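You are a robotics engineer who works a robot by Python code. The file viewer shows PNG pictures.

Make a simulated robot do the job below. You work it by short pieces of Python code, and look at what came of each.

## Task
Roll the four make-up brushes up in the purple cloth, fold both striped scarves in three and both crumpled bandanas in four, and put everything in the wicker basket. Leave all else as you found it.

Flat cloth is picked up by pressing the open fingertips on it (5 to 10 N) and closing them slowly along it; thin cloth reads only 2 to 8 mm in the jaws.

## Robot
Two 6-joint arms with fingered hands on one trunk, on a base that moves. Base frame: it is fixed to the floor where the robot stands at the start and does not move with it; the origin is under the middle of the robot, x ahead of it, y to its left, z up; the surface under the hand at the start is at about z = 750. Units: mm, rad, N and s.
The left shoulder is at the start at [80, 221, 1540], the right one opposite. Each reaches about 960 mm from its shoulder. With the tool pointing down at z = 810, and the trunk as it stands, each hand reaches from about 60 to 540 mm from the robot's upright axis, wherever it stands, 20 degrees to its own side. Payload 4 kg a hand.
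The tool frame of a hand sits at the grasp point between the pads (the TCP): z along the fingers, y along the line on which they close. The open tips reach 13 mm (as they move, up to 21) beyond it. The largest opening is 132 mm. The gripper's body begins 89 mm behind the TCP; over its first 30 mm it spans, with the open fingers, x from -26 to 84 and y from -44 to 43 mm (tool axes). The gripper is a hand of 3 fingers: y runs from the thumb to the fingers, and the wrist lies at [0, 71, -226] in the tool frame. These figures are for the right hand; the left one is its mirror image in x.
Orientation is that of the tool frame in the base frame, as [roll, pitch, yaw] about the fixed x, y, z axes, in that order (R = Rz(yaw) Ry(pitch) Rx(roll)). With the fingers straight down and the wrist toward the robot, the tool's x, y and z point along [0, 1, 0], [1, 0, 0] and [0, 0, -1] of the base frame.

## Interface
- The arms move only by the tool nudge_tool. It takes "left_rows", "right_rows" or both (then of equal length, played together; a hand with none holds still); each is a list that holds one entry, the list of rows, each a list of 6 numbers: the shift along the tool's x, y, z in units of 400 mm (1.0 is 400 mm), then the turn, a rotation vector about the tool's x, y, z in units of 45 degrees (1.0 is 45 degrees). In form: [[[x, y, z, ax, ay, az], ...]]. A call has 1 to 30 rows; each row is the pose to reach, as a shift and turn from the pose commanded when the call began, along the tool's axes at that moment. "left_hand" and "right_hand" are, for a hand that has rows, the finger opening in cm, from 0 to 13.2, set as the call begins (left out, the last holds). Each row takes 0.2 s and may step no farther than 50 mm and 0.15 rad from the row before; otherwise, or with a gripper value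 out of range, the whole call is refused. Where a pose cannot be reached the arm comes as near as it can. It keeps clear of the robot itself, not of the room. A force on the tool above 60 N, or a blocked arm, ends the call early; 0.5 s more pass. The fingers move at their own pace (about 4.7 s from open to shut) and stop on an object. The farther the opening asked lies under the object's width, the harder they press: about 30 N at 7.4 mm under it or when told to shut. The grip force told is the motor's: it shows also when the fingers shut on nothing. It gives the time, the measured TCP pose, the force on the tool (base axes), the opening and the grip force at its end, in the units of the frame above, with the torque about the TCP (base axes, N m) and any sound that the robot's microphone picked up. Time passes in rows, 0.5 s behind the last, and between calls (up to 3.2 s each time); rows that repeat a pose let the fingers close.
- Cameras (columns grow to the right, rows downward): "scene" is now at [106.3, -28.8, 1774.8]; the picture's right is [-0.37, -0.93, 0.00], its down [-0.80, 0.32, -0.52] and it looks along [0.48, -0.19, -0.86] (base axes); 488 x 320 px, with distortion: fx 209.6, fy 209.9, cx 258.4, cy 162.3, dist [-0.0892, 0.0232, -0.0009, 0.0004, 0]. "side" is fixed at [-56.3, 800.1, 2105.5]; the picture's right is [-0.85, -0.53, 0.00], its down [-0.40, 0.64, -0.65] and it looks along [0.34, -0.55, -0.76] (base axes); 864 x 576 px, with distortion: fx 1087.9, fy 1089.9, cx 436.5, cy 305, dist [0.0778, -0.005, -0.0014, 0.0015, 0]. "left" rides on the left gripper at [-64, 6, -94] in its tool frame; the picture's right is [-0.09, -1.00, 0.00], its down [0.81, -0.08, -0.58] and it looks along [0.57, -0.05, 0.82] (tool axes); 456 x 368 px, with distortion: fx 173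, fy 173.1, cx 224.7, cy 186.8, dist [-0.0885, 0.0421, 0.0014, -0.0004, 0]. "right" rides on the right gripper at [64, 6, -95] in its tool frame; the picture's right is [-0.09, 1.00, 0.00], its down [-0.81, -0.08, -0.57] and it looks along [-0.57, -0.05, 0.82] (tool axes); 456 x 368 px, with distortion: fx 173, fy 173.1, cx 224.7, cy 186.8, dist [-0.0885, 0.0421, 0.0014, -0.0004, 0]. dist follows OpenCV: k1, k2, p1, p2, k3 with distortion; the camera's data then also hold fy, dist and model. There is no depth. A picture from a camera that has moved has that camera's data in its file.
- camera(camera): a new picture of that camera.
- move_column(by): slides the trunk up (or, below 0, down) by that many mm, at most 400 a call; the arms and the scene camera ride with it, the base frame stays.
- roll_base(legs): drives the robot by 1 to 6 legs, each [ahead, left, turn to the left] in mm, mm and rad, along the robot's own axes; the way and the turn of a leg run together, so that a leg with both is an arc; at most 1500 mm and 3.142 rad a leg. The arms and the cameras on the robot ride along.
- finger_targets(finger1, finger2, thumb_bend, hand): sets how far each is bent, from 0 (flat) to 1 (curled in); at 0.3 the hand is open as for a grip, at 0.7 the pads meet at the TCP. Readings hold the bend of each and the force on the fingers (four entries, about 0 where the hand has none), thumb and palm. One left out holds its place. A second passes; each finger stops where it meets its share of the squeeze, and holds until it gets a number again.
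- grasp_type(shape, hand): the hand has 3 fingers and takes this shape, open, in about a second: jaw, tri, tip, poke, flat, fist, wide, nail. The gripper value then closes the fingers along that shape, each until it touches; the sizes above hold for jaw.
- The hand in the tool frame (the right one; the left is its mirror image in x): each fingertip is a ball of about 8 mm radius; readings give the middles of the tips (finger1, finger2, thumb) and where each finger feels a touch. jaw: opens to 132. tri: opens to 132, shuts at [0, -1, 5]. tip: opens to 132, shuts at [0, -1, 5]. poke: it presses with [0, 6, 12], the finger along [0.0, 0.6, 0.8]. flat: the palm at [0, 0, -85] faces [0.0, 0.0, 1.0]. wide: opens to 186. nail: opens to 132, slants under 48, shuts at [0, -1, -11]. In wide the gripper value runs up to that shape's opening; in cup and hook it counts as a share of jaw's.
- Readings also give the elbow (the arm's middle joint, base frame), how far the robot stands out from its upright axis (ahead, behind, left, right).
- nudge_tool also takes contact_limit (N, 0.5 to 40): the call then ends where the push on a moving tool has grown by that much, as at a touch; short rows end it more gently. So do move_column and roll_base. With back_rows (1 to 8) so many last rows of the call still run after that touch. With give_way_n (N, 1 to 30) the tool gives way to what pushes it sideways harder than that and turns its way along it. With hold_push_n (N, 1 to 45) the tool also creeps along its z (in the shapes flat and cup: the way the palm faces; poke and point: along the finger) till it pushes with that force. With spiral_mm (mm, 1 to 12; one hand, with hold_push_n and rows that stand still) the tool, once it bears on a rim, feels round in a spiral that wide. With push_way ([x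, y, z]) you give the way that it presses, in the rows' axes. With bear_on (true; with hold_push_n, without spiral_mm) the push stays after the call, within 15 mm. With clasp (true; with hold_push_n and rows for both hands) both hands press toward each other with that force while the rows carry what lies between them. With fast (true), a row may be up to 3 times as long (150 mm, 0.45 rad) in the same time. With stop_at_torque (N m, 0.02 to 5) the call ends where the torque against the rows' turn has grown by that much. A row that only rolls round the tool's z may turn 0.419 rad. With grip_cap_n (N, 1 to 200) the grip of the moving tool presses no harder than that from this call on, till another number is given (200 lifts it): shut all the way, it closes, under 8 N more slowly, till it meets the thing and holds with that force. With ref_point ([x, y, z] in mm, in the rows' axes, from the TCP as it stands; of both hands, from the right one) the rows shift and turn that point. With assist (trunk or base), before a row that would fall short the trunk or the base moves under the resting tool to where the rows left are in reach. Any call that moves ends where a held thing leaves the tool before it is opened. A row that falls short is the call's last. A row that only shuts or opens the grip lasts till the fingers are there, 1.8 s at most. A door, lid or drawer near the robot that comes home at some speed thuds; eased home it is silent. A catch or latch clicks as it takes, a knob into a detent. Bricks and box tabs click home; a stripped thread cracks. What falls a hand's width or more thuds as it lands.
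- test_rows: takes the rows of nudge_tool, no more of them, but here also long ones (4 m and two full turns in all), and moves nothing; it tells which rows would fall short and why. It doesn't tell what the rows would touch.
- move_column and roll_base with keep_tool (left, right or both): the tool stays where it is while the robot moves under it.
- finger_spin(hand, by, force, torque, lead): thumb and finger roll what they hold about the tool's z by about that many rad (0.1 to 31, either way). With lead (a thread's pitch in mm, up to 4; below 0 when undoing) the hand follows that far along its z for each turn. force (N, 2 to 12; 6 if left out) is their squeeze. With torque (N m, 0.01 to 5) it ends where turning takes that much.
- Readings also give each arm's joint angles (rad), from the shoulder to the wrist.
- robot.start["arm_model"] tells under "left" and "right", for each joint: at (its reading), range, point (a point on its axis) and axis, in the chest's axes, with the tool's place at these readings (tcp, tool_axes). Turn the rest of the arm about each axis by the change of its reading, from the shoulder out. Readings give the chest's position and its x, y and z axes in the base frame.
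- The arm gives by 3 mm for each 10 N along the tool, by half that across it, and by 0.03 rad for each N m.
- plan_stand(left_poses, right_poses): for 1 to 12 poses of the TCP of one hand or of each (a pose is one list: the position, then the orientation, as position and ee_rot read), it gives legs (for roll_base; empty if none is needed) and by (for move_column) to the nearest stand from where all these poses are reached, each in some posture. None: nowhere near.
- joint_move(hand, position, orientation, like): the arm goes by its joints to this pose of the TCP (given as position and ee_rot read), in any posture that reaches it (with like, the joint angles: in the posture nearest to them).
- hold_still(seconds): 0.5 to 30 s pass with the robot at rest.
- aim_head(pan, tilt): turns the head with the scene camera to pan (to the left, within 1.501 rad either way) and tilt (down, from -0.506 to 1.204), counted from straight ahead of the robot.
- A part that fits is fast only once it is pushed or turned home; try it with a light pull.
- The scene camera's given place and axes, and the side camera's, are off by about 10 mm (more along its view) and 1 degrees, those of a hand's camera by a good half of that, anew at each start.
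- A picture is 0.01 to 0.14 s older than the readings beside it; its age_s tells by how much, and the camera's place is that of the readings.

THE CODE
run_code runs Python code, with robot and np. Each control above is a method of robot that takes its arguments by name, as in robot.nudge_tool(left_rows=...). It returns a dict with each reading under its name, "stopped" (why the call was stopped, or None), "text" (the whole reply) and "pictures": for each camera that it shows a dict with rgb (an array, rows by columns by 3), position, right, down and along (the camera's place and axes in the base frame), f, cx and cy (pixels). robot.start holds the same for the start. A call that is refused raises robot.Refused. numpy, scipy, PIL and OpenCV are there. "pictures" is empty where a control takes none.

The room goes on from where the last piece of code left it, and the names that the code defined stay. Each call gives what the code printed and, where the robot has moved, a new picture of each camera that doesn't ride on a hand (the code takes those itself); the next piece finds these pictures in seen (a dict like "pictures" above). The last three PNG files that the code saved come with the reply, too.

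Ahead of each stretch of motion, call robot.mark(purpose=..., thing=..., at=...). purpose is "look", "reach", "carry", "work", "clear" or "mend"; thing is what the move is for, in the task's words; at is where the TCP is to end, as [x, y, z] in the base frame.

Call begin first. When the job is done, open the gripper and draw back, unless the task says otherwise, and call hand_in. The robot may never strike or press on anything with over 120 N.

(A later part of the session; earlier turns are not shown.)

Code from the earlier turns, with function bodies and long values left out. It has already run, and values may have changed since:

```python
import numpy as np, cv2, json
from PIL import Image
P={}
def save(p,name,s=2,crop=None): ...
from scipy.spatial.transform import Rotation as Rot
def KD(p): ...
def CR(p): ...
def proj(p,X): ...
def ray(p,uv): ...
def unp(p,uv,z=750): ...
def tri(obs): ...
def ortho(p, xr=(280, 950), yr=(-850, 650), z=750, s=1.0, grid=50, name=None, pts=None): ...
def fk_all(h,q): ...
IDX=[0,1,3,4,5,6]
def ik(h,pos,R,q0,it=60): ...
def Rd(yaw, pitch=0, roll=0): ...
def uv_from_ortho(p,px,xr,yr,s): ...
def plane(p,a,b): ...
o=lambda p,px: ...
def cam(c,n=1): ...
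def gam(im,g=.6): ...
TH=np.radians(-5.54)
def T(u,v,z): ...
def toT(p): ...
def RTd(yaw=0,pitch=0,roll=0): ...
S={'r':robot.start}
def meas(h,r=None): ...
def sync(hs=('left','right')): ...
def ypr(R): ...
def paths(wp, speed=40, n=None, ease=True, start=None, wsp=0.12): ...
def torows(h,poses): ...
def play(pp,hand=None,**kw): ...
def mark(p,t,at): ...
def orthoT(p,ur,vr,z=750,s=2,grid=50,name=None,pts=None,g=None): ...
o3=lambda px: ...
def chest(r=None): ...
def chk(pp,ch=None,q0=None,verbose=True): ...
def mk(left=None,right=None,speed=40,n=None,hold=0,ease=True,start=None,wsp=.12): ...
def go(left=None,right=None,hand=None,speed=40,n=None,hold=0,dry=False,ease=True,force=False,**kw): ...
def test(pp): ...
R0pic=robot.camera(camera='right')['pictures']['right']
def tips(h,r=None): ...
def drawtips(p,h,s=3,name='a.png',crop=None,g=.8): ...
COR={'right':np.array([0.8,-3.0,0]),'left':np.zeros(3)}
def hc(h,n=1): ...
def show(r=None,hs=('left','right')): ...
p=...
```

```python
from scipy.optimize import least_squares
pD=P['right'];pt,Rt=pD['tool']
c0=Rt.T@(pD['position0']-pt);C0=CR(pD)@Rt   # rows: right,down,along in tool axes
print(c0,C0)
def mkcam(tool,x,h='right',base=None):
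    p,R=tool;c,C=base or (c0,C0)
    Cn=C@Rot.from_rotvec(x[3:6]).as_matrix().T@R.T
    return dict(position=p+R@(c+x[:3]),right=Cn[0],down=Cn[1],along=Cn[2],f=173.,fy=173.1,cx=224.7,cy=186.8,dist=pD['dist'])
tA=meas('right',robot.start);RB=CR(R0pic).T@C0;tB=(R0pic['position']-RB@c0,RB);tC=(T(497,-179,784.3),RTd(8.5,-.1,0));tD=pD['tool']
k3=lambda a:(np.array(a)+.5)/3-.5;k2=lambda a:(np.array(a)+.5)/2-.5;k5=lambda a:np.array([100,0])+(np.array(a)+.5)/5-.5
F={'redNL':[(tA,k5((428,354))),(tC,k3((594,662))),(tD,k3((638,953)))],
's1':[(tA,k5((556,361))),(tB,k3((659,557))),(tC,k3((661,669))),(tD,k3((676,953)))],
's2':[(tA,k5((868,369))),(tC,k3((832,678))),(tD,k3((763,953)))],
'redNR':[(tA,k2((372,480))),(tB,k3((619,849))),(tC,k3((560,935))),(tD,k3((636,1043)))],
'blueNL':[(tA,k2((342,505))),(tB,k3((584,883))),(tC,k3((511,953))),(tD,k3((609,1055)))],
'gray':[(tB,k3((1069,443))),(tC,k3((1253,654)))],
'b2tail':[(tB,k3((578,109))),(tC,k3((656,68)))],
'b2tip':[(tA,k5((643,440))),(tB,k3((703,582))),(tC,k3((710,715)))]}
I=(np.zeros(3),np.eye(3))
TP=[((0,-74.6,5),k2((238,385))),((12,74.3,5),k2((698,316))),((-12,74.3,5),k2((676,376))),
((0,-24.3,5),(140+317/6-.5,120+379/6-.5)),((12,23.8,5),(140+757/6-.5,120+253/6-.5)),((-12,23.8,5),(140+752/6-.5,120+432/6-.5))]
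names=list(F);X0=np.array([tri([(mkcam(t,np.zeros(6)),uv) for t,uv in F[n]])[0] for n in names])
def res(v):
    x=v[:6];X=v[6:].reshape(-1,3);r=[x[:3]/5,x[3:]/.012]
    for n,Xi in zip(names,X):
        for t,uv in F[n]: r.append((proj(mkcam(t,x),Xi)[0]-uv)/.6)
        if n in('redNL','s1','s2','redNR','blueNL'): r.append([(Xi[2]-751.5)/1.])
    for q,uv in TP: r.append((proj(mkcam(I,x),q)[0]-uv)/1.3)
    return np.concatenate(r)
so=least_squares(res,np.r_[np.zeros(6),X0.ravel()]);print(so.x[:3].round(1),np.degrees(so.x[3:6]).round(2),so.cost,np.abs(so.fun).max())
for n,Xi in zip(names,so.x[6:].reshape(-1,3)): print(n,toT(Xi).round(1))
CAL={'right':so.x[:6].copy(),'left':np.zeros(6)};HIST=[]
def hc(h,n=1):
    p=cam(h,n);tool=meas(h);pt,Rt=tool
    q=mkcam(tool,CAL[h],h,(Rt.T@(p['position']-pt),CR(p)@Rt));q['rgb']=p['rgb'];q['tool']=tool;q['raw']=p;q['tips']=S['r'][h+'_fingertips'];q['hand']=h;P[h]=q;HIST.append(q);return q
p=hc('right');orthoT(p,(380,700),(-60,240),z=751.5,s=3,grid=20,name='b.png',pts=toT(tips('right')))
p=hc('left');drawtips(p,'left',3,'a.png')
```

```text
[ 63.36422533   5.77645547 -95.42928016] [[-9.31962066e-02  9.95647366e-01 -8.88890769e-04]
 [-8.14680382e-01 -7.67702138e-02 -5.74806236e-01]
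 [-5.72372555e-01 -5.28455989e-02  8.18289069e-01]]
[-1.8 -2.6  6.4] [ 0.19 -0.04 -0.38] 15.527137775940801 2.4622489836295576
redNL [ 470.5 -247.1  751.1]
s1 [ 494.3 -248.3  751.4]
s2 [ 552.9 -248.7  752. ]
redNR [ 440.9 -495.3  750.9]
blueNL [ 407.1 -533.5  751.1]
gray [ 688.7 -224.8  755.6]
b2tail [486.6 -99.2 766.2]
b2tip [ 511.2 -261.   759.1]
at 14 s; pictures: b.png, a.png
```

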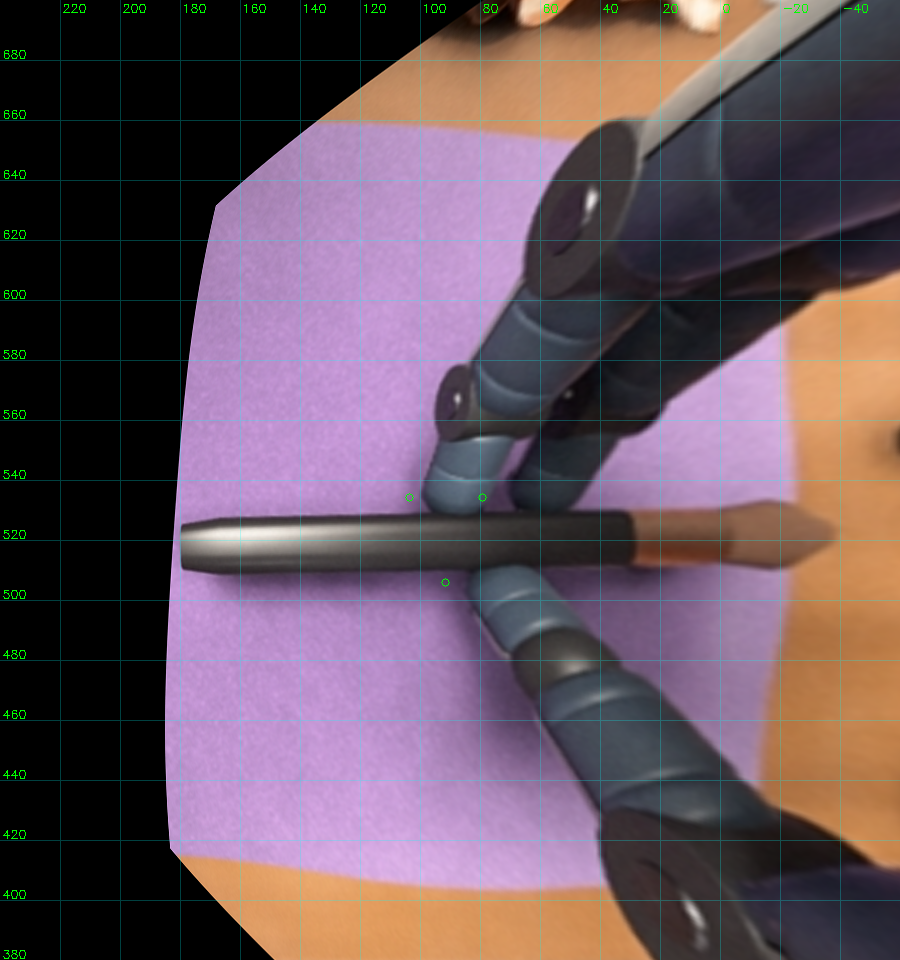

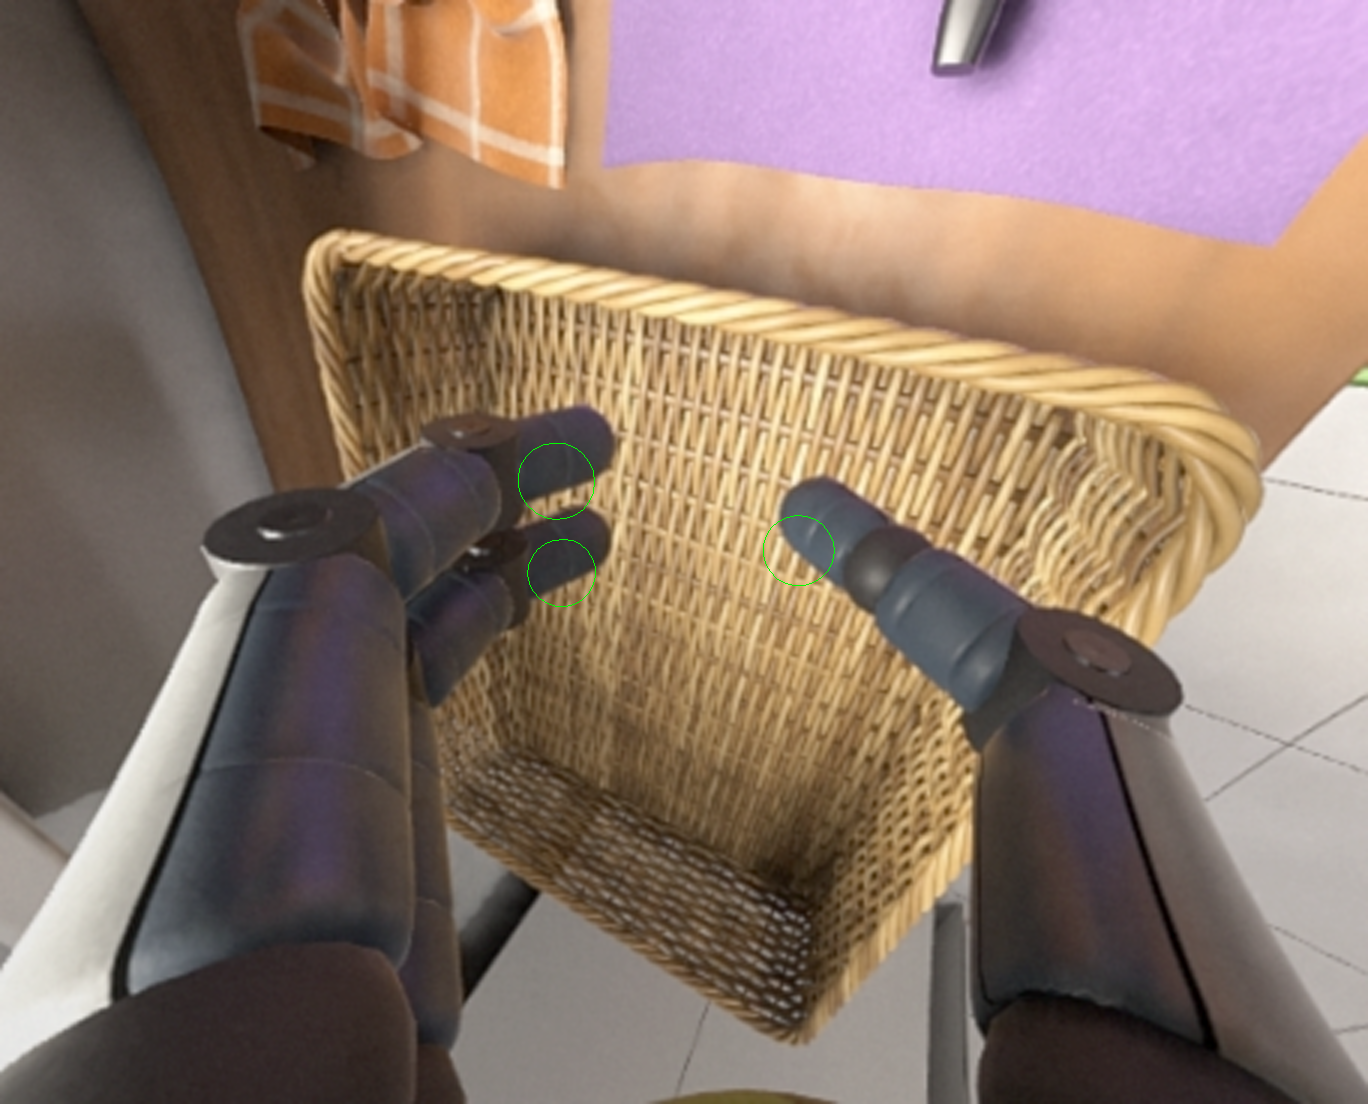

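```python
pL=P['left']['raw'];pt,Rt=P['left']['tool'];bL=(Rt.T@(pL['position']-pt),CR(pL)@Rt)
lA=meas('left',robot.start);lB=P['left']['tool']
FL={'FL':[(lA,k2((428,109))),(lB,k3((603,167)))],'NL':[(lA,k2((708,191))),(lB,k3((1273,247)))],'or':[(lA,k2((398,118))),(lB,k3((560,188)))]}
TPL=[((-12,74.3,5),k2((225,283))),((12,74.3,5),k2((245,352))),((0,-74.6,5),k2((682,360))),((-12,26.5,5),k3((580,441))),((12,26.5,5),k3((578,541))),((0,-27,5),k3((814,510)))]
def fitcam(F,TP,base,flat):
    names=list(F);X0=np.array([tri([(mkcam(t,np.zeros(6),base=base),uv) for t,uv in F[n]])[0] for n in names])
    def res(v):
        x=v[:6];X=v[6:].reshape(-1,3);r=[x[:3]/5,x[3:]/.012]
        for n,Xi in zip(names,X):
            for t,uv in F[n]: r.append((proj(mkcam(t,x,base=base),Xi)[0]-uv)/.6)
            if n in flat: r.append([(Xi[2]-751.5)/1.])
        for q,uv in TP: r.append((proj(mkcam(I,x,base=base),q)[0]-uv)/1.0)
        return np.concatenate(r)
    so=least_squares(res,np.r_[np.zeros(6),X0.ravel()]);print(so.x[:3].round(1),np.degrees(so.x[3:6]).round(2),so.cost,np.abs(so.fun).max())
    for n,Xi in zip(names,so.x[6:].reshape(-1,3)): print(n,toT(Xi).round(1))
    return so.x[:6].copy()
CAL['left']=fitcam(FL,TPL,bL,('FL','NL'))
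p=hc('left');cA=mkcam(lA,CAL['left'],base=bL)
# basket rim (right side) line, from the two left views
n1,d1=plane(cA,k2((340,168)),k2((660,244)));n2,d2=plane(p,k3((480,268)),k3((1050,372)))
for x in (520,700): 
    yz=np.linalg.solve(np.array([n1[1:],n2[1:]]),[d1-n1[0]*x,d2-n2[0]*x]);print('right rim',toT([x,*yz]).round())
print('rim corners',[toT(tri(o)[0]).round() for o in ([(cA,k2((283,162))),(p,k3((328,247)))],[(cA,k2((728,268))),(p,k3((1232,450)))],[(cA,k2((540,560))),(p,k3((795,1035)))],[(cA,k2((527,520))),(p,k3((800,915)))],[(cA,k2((345,188))),(p,k3((497,295)))])])
mark('carry','make-up brush',(514,88,767))
go(right=[(514,88,767,1,0,0)],speed=10);show(hs=['right'])
```

```text
[8.7 3.5 0.9] [-0.3   0.45 -0.08] 11.459166259042075 2.3537682985433435
FL [663.1 202.1 751.6]
NL [416.7 209.8 751.5]
or [684.3 212.1 756.5]
right rim [ 502.  209. 1143.]
right rim [680. 236. 911.]
rim corners [array([737., 245., 844.]), array([425., 254., 830.]), array([431., 661., 847.]), array([448., 644., 790.]), array([720., 266., 765.])]
t 15.6 stop  base [220.  37.] 0.2 chest z 1539.9
  right uvz [514.4  87.3 767.1] ypr [ 1.  -0.  -0.1] F [-0.1  0.2  0.3] w 14.5 g 8.7 ff [3.0, 3.1, 0.0, 0.1, 6.0, 0.1] q [-0.76  0.17  0.95  0.45 -1.66  0.66]
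  extra {'right_touch': [[12.2, 7.2, 4.5], [-12.4, 8.2, 5.6], [0.4, -7.0, 4.9]]}
at 16 s; pictures: scene, side
```

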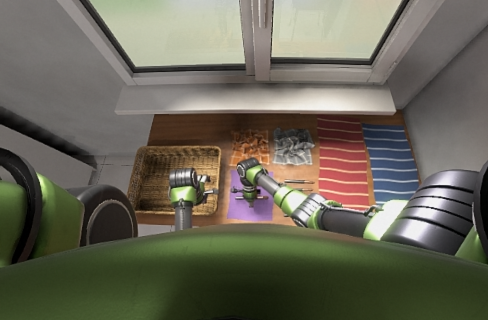

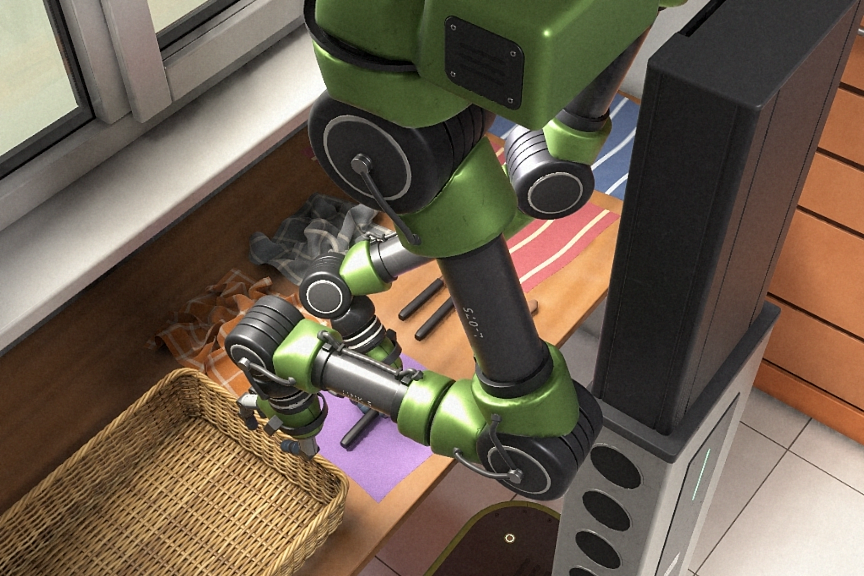

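```python
mark('clear','make-up brush',(514,88,795))
go(right=[(514,88,767.5,1,0,0)],n=2,hand={'right':30})
mark('reach','make-up brush',(433,-153,767))
go(right=[(514,87,792,1,0,0),(490,0,802,3,3,0),(440,-135,796,6,2,0),(433,-153,784,6.2,0,0)]);show(hs=['right'])
p=hc('right');orthoT(p,(380,640),(-280,-40),z=757.5,s=4,grid=20,name='b.png',pts=toT(tips('right')))
p=hc('left');orthoT(p,(380,700),(60,260),z=757.5,s=3,grid=20,name='a.png')
```

```text
t 19.7 stop  base [220.  37.] 0.2 chest z 1540.0
  right uvz [ 432.4 -153.4  784.2] ypr [ 6.   0.1 -0.1] F [-0.2 -0.2 -0.2] w 31.1 g 0.0 ff [0.0, 0.0, 0.1, 0.0, 0.1, 0.1] q [-0.18 -0.36  1.54  0.05 -1.87  0.07]
at 20 s; pictures: scene, side, b.png, a.png
```

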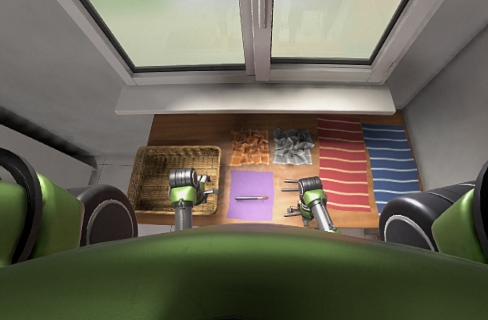

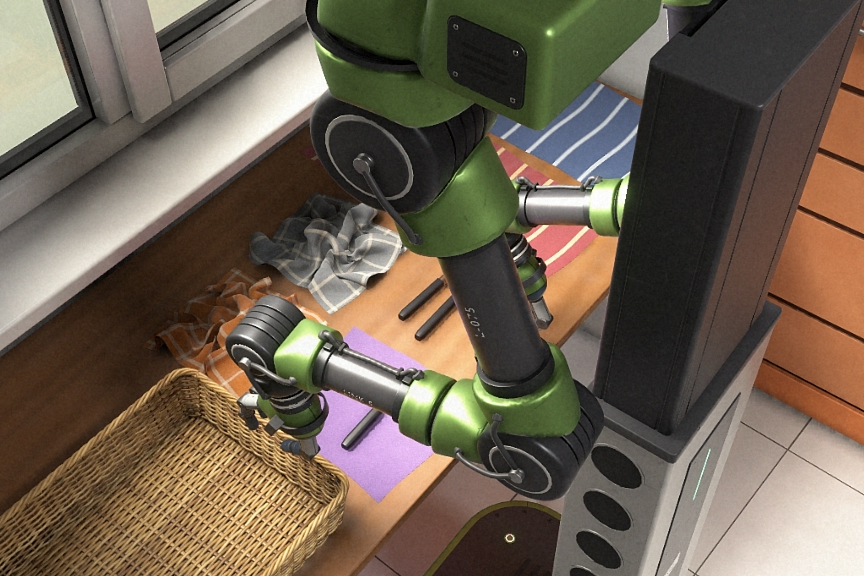

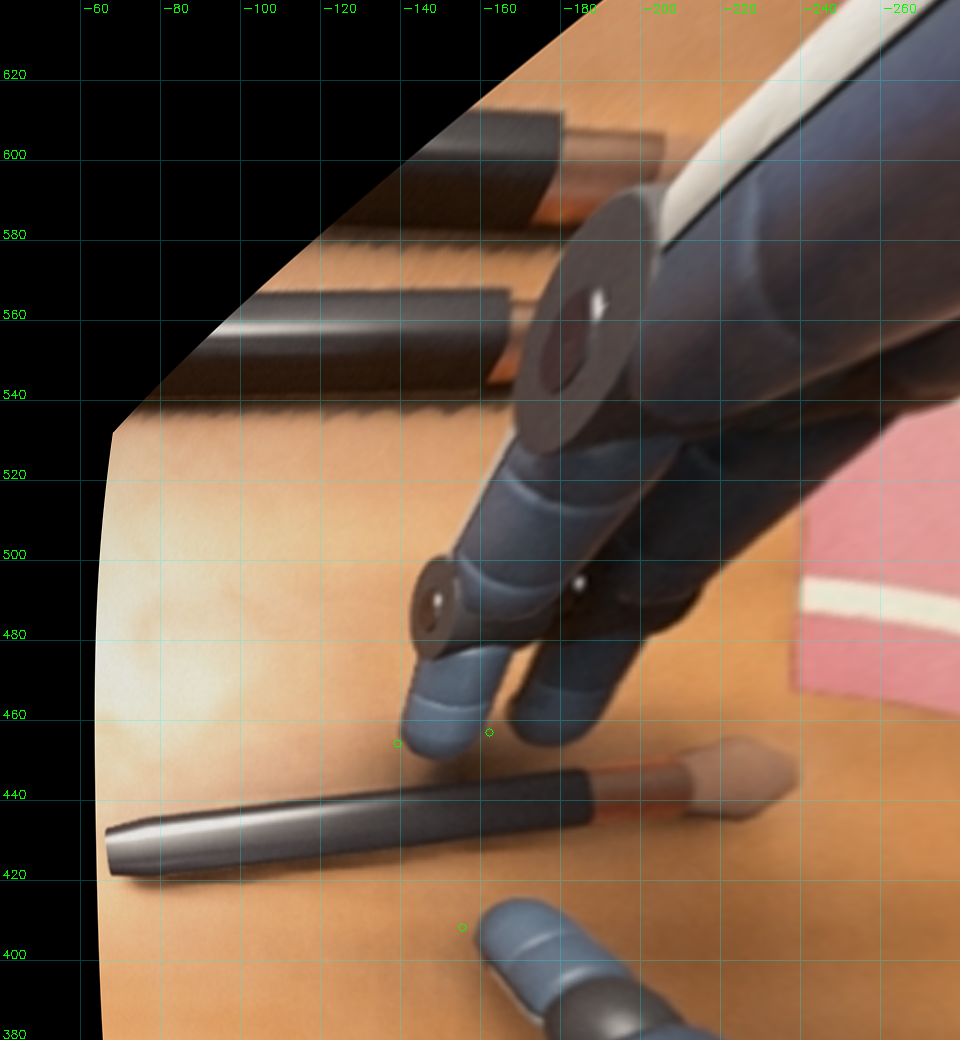

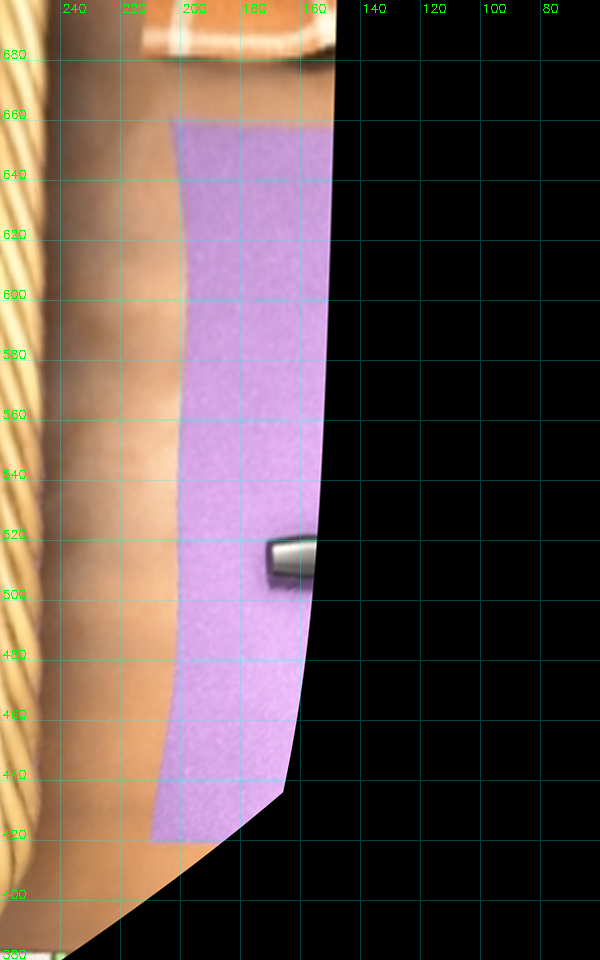

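```python
go(right=[(436.5,-153.5,767,6.7,0,0)],speed=10)
go(right=[(436.5,-153.5,767,6.7,0,0)],n=2,hold=2,hand={'right':6},grip_cap_n=8);show(hs=['right'])
if 10<S['r']['right_grip_width']<18:
    mark('carry','make-up brush',(497,94,782))
    go(right=[(437,-151,790,6.5,0,0),(460,-70,802,5,3,0),(494,65,799,1,2,0),(497,94,791,1,0,0)]);show(hs=['right'])
    p=hc('right');drawtips(p,'right',3,'a.png')
    a=orthoT(p,(440,580),(-20,200),z=759,s=5,grid=10)
    b=orthoT(p,(440,580),(-20,200),z=meas('right')[0][2]-9.5,s=5,grid=10)
    Image.fromarray(np.vstack([a,b])).save('b.png')
```

```text
t 22.3 stop  base [220.  37.] 0.2 chest z 1540.0
  right uvz [ 436.6 -153.4  766.9] ypr [ 6.5  0.1 -0.1] F [-0.7 -0.1 -0.1] w 14.9 g 7.8 ff [2.6, 2.5, 0.0, 0.0, 5.0, 0.1] q [-0.18 -0.33  1.46  0.04 -1.83  0.06]
  extra {'left_mean force': [-1.22, -0.4, 1.77], 'right_mean force': [-0.66, 0.06, -0.17], 'right_touch': [[11.8, 6.4, 5.0], [-12.4, 7.6, 5.6], [-0.1, -7.3, 4.8]]}
t 24.6 stop  base [220.  37.] 0.2 chest z 1540.0
  right uvz [497.8  94.2 791.2] ypr [ 0.9  0.1 -0.2] F [-0.4 -0.5  0.1] w 14.9 g 7.5 ff [2.5, 2.6, 0.0, 0.0, 5.0, 0.1] q [-0.8   0.1   1.11  0.48 -1.73  0.74]
  extra {'right_touch': [[12.3, 6.7, 5.6], [-12.2, 7.1, 4.8], [0.5, -6.5, 3.9]]}
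at 25 s; pictures: scene, side, a.png, b.png
```

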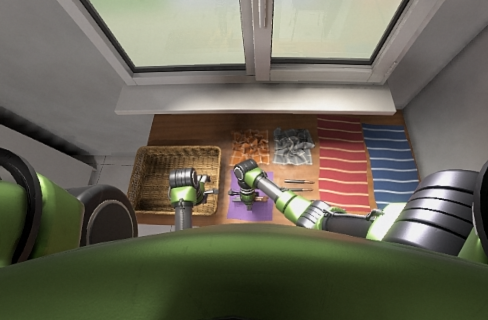

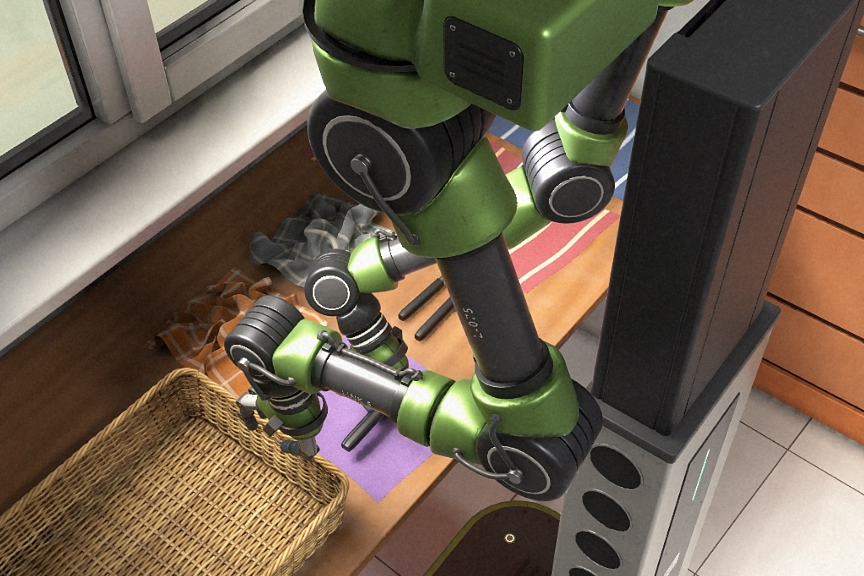

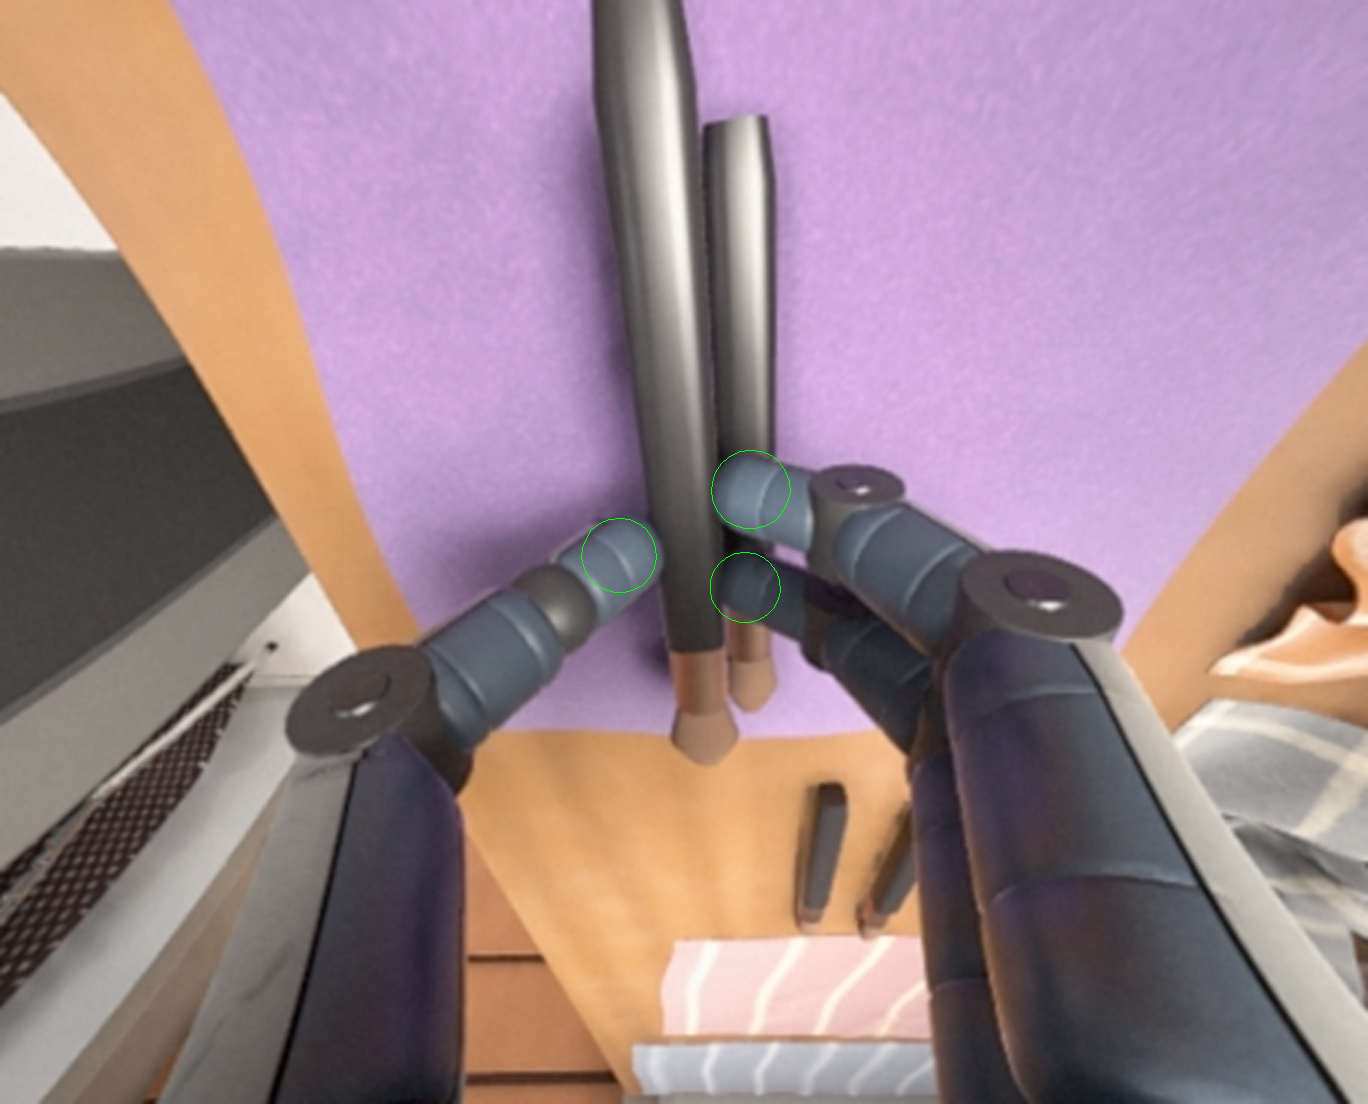

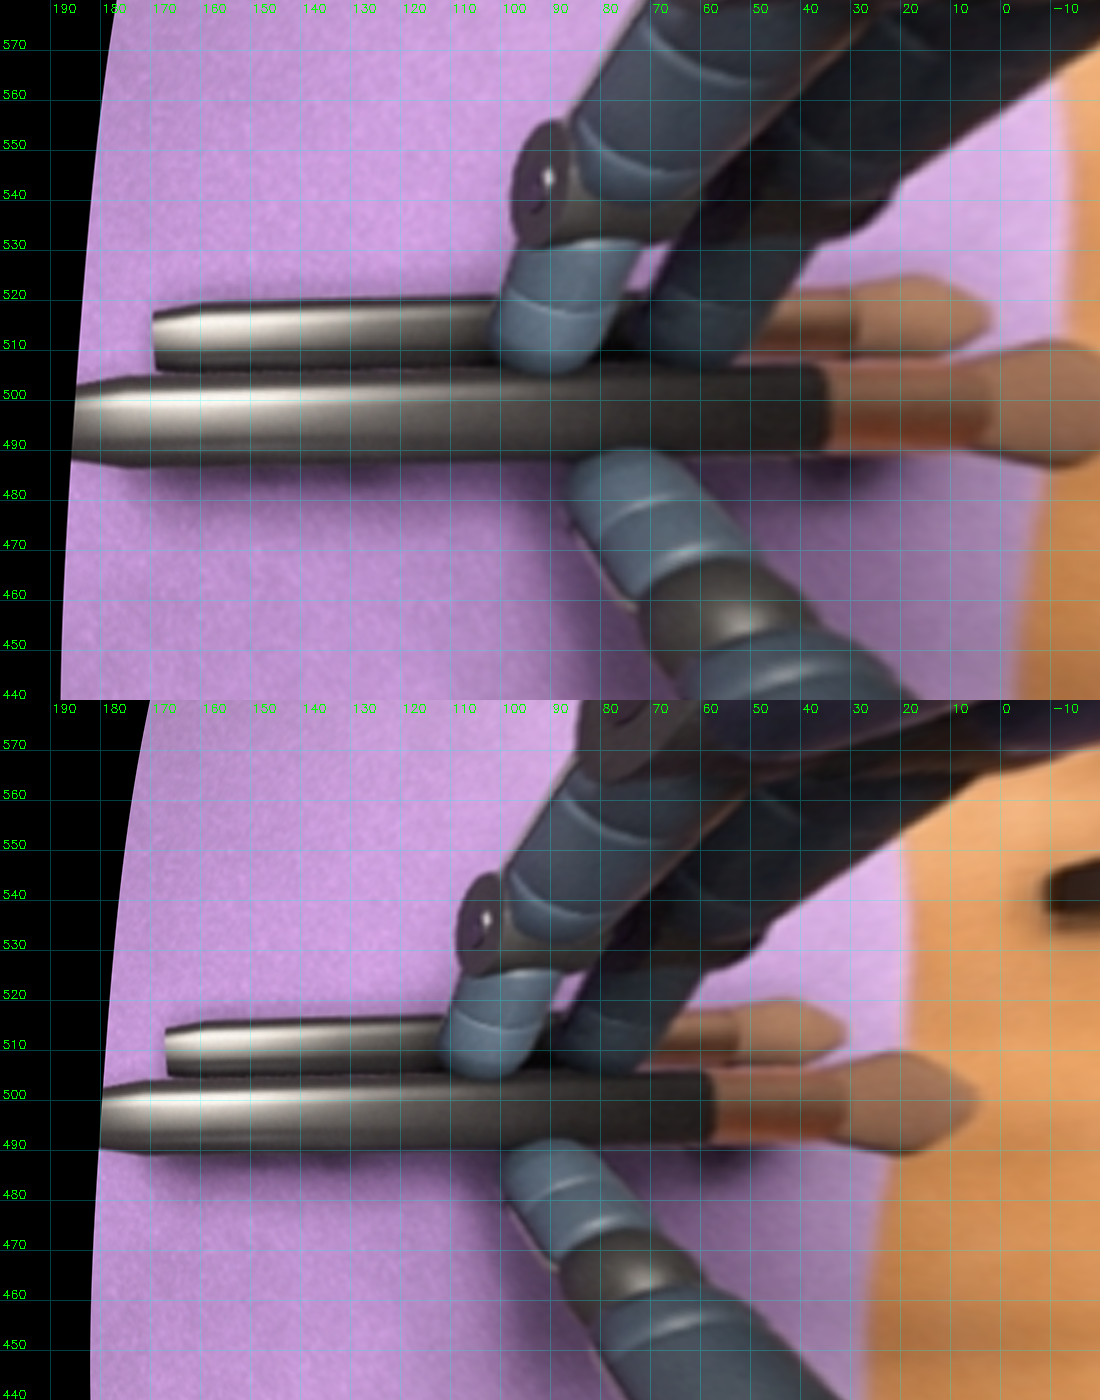

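```python
go(right=[(496.3,93,782.3,0.3,0,0)],speed=8);show(hs=['right'])
mark('clear','make-up brush',(496,93,800))
go(right=[(496.3,93,782.6,0.3,0,0)],n=2,hand={'right':26})
p=hc('right');orthoT(p,(440,580),(-20,200),z=759,s=5,grid=10,name='a.png')
mark('reach','make-up brushes',(578,-140,765))
go(right=[(500,88,797,0,0,0),(540,-20,805,0,0,0),(574,-125,798,-.7,0,0),(578,-140,787,-.7,0,0)],hand={'right':78});show(hs=['right'])
p=hc('right');orthoT(p,(500,660),(-260,-30),z=757.5,s=5,grid=10,name='b.png',pts=toT(tips('right')))
```

```text
t 26.4 stop  base [220.  37.] 0.2 chest z 1540.0
  right uvz [497.   93.1 782.4] ypr [ 0.5  0.  -0.1] F [-0.1  0.3 -0.3] w 14.9 g 8.1 ff [2.5, 2.7, 0.0, 0.0, 5.0, 0.1] q [-0.8   0.11  1.07  0.48 -1.7   0.73]
  extra {'right_touch': [[11.9, 6.9, 5.1], [-11.5, 7.9, 5.2], [-0.2, -6.9, 4.0]]}
t 30.0 stop  base [220.  37.] 0.2 chest z 1540.0
  right uvz [ 578.  -140.6  787.5] ypr [-0.6 -0.   0.1] F [-0.7  0.   0.5] w 77.3 g 0.1 ff [0.0, 0.0, 0.0, 0.0, 0.0, 0.0] q [-0.11  0.01  1.22  0.09 -1.92  0.13]
at 30 s; pictures: scene, side, a.png, b.png
```

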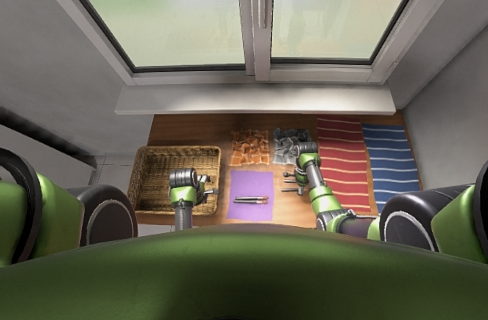

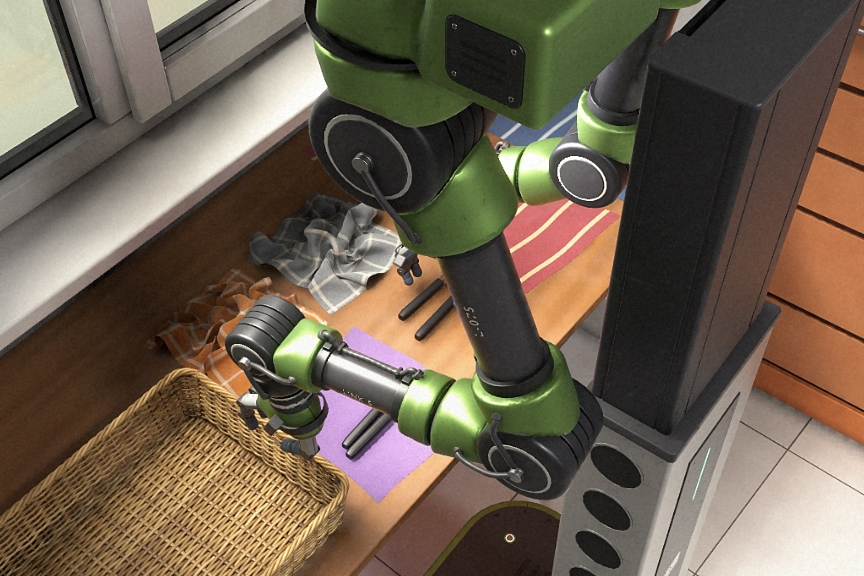

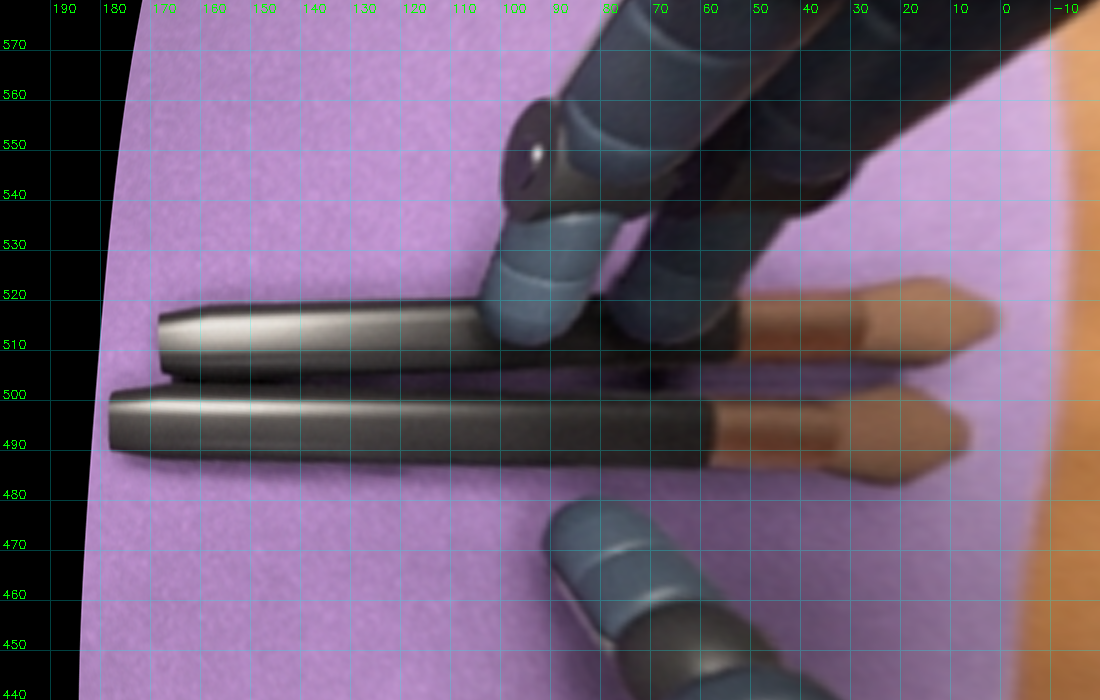

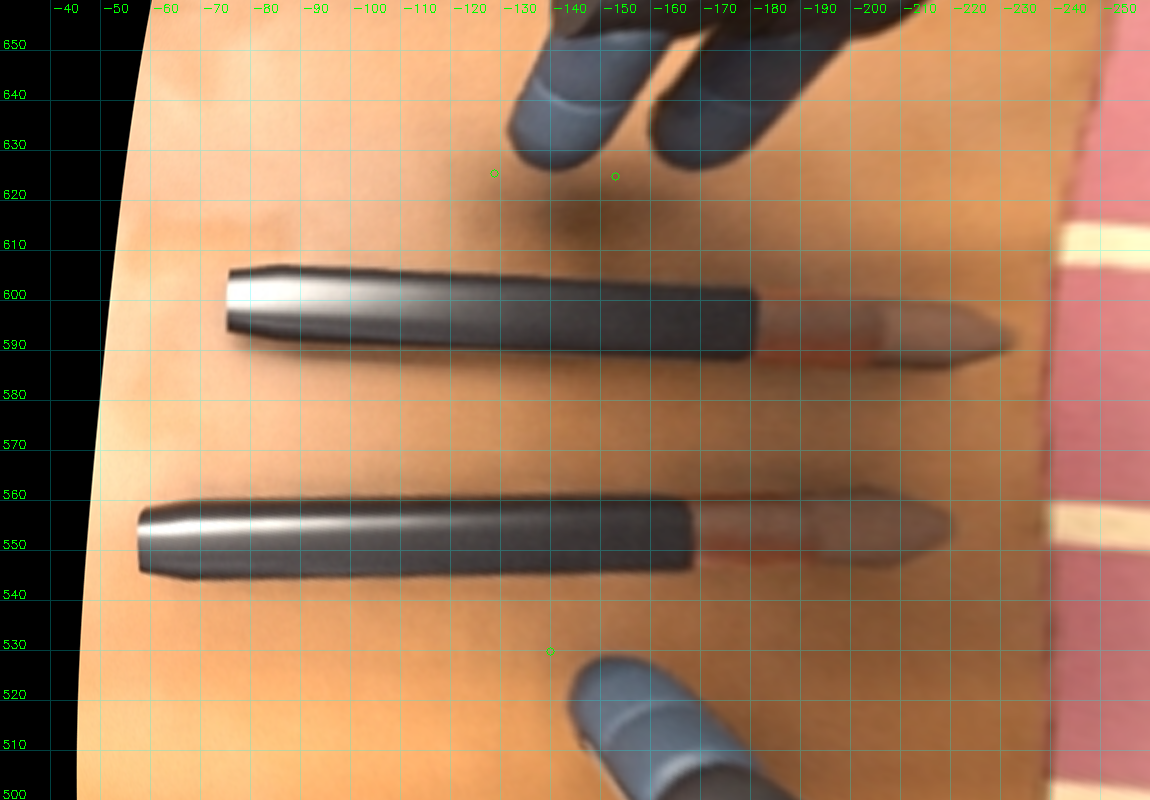

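```python
go(right=[(575.5,-146,765.4,-.7,0,0)],speed=10)
go(right=[(575.5,-146,765.4,-.7,0,0)],n=2,hold=8,hand={'right':20},grip_cap_n=8);show(hs=['right'])
p=hc('right');orthoT(p,(500,660),(-260,-30),z=757.5,s=5,grid=10,name='b.png',pts=toT(tips('right')))
```

```text
t 38.3 stop  base [220.  37.] 0.2 chest z 1540.0
  right uvz [ 575.4 -146.8  765.7] ypr [-0.8  0.1 -0.1] F [-0.7 -0.2 -0.2] w 25.6 g 8.2 ff [3.3, 3.7, 0.1, 0.0, 7.0, 0.0] q [-0.1   0.03  1.12  0.07 -1.84  0.11]
  extra {'left_mean force': [-1.07, -0.4, 1.7], 'right_mean force': [-0.8, -0.07, -0.12], 'right_touch': [[11.2, 15.5, 6.2], [-12.4, 16.3, 6.0], [-0.2, -14.6, 4.8]]}
at 38 s; pictures: scene, side, b.png
```

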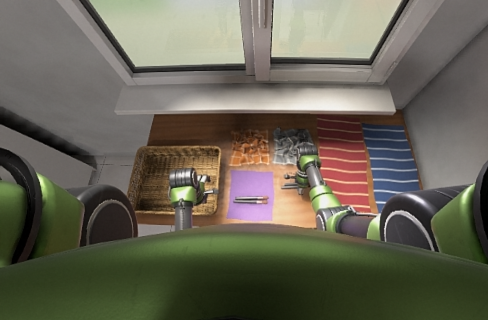

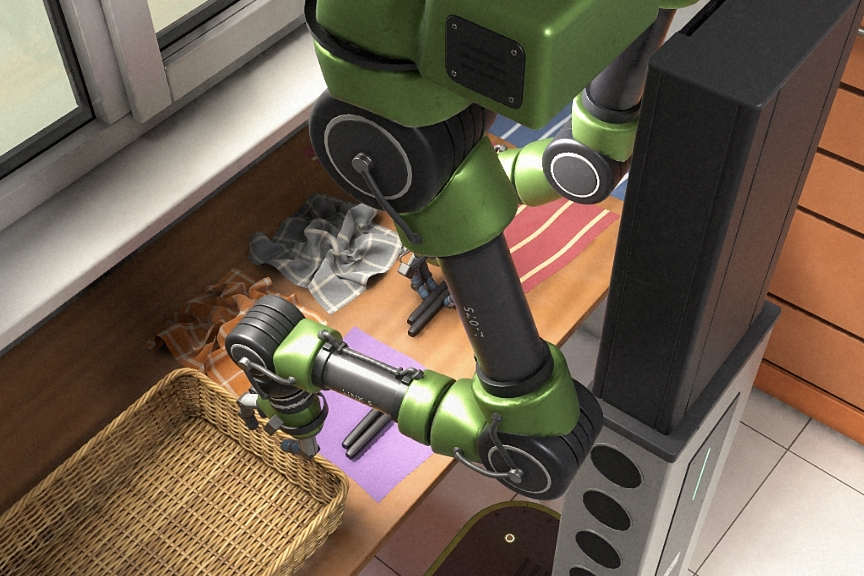

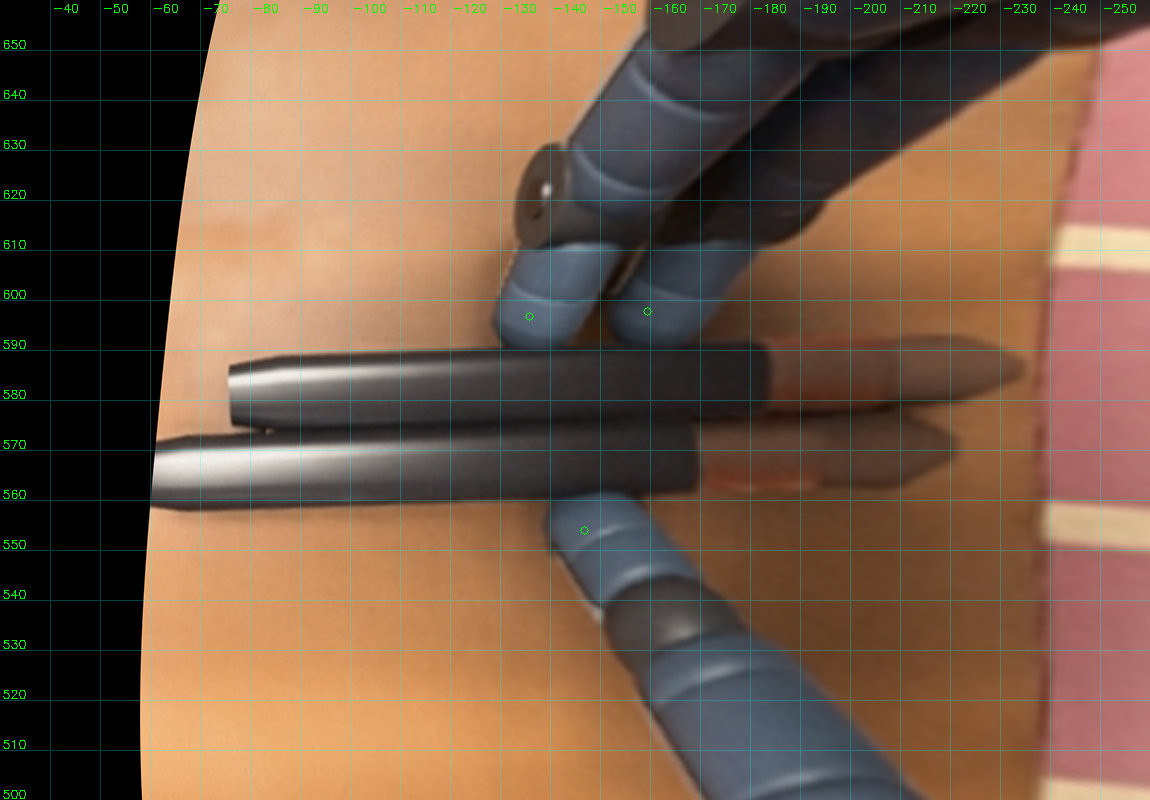

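```python
mark('carry','make-up brushes',(504,90,782))
go(right=[(574,-144,790,-1,0,0),(550,-70,804,-1.5,2,0),(508,60,803,-2,2,0),(503.5,90,793,-2.1,0,0)],speed=35);show(hs=['right'])
p=hc('right');drawtips(p,'right',3,'a.png')
a=orthoT(p,(450,560),(-20,200),z=759,s=5,grid=10)
b=orthoT(p,(450,560),(-20,200),z=meas('right')[0][2]-8,s=5,grid=10)
Image.fromarray(np.vstack([a,b])).save('b.png')
```

```text
t 40.8 stop  base [220.  37.] 0.2 chest z 1540.0
  right uvz [504.2  89.9 793.4] ypr [-2.2  0.1 -0.1] F [-0.5 -0.  -0.5] w 25.4 g 8.2 ff [3.4, 3.8, 0.0, 0.0, 7.1, 0.0] q [-0.78  0.09  1.13  0.49 -1.73  0.77]
  extra {'right_touch': [[10.0, 15.1, 5.3], [-12.0, 16.2, 7.1], [-0.4, -15.0, 5.0]]}
at 41 s; pictures: scene, side, a.png, b.png
```

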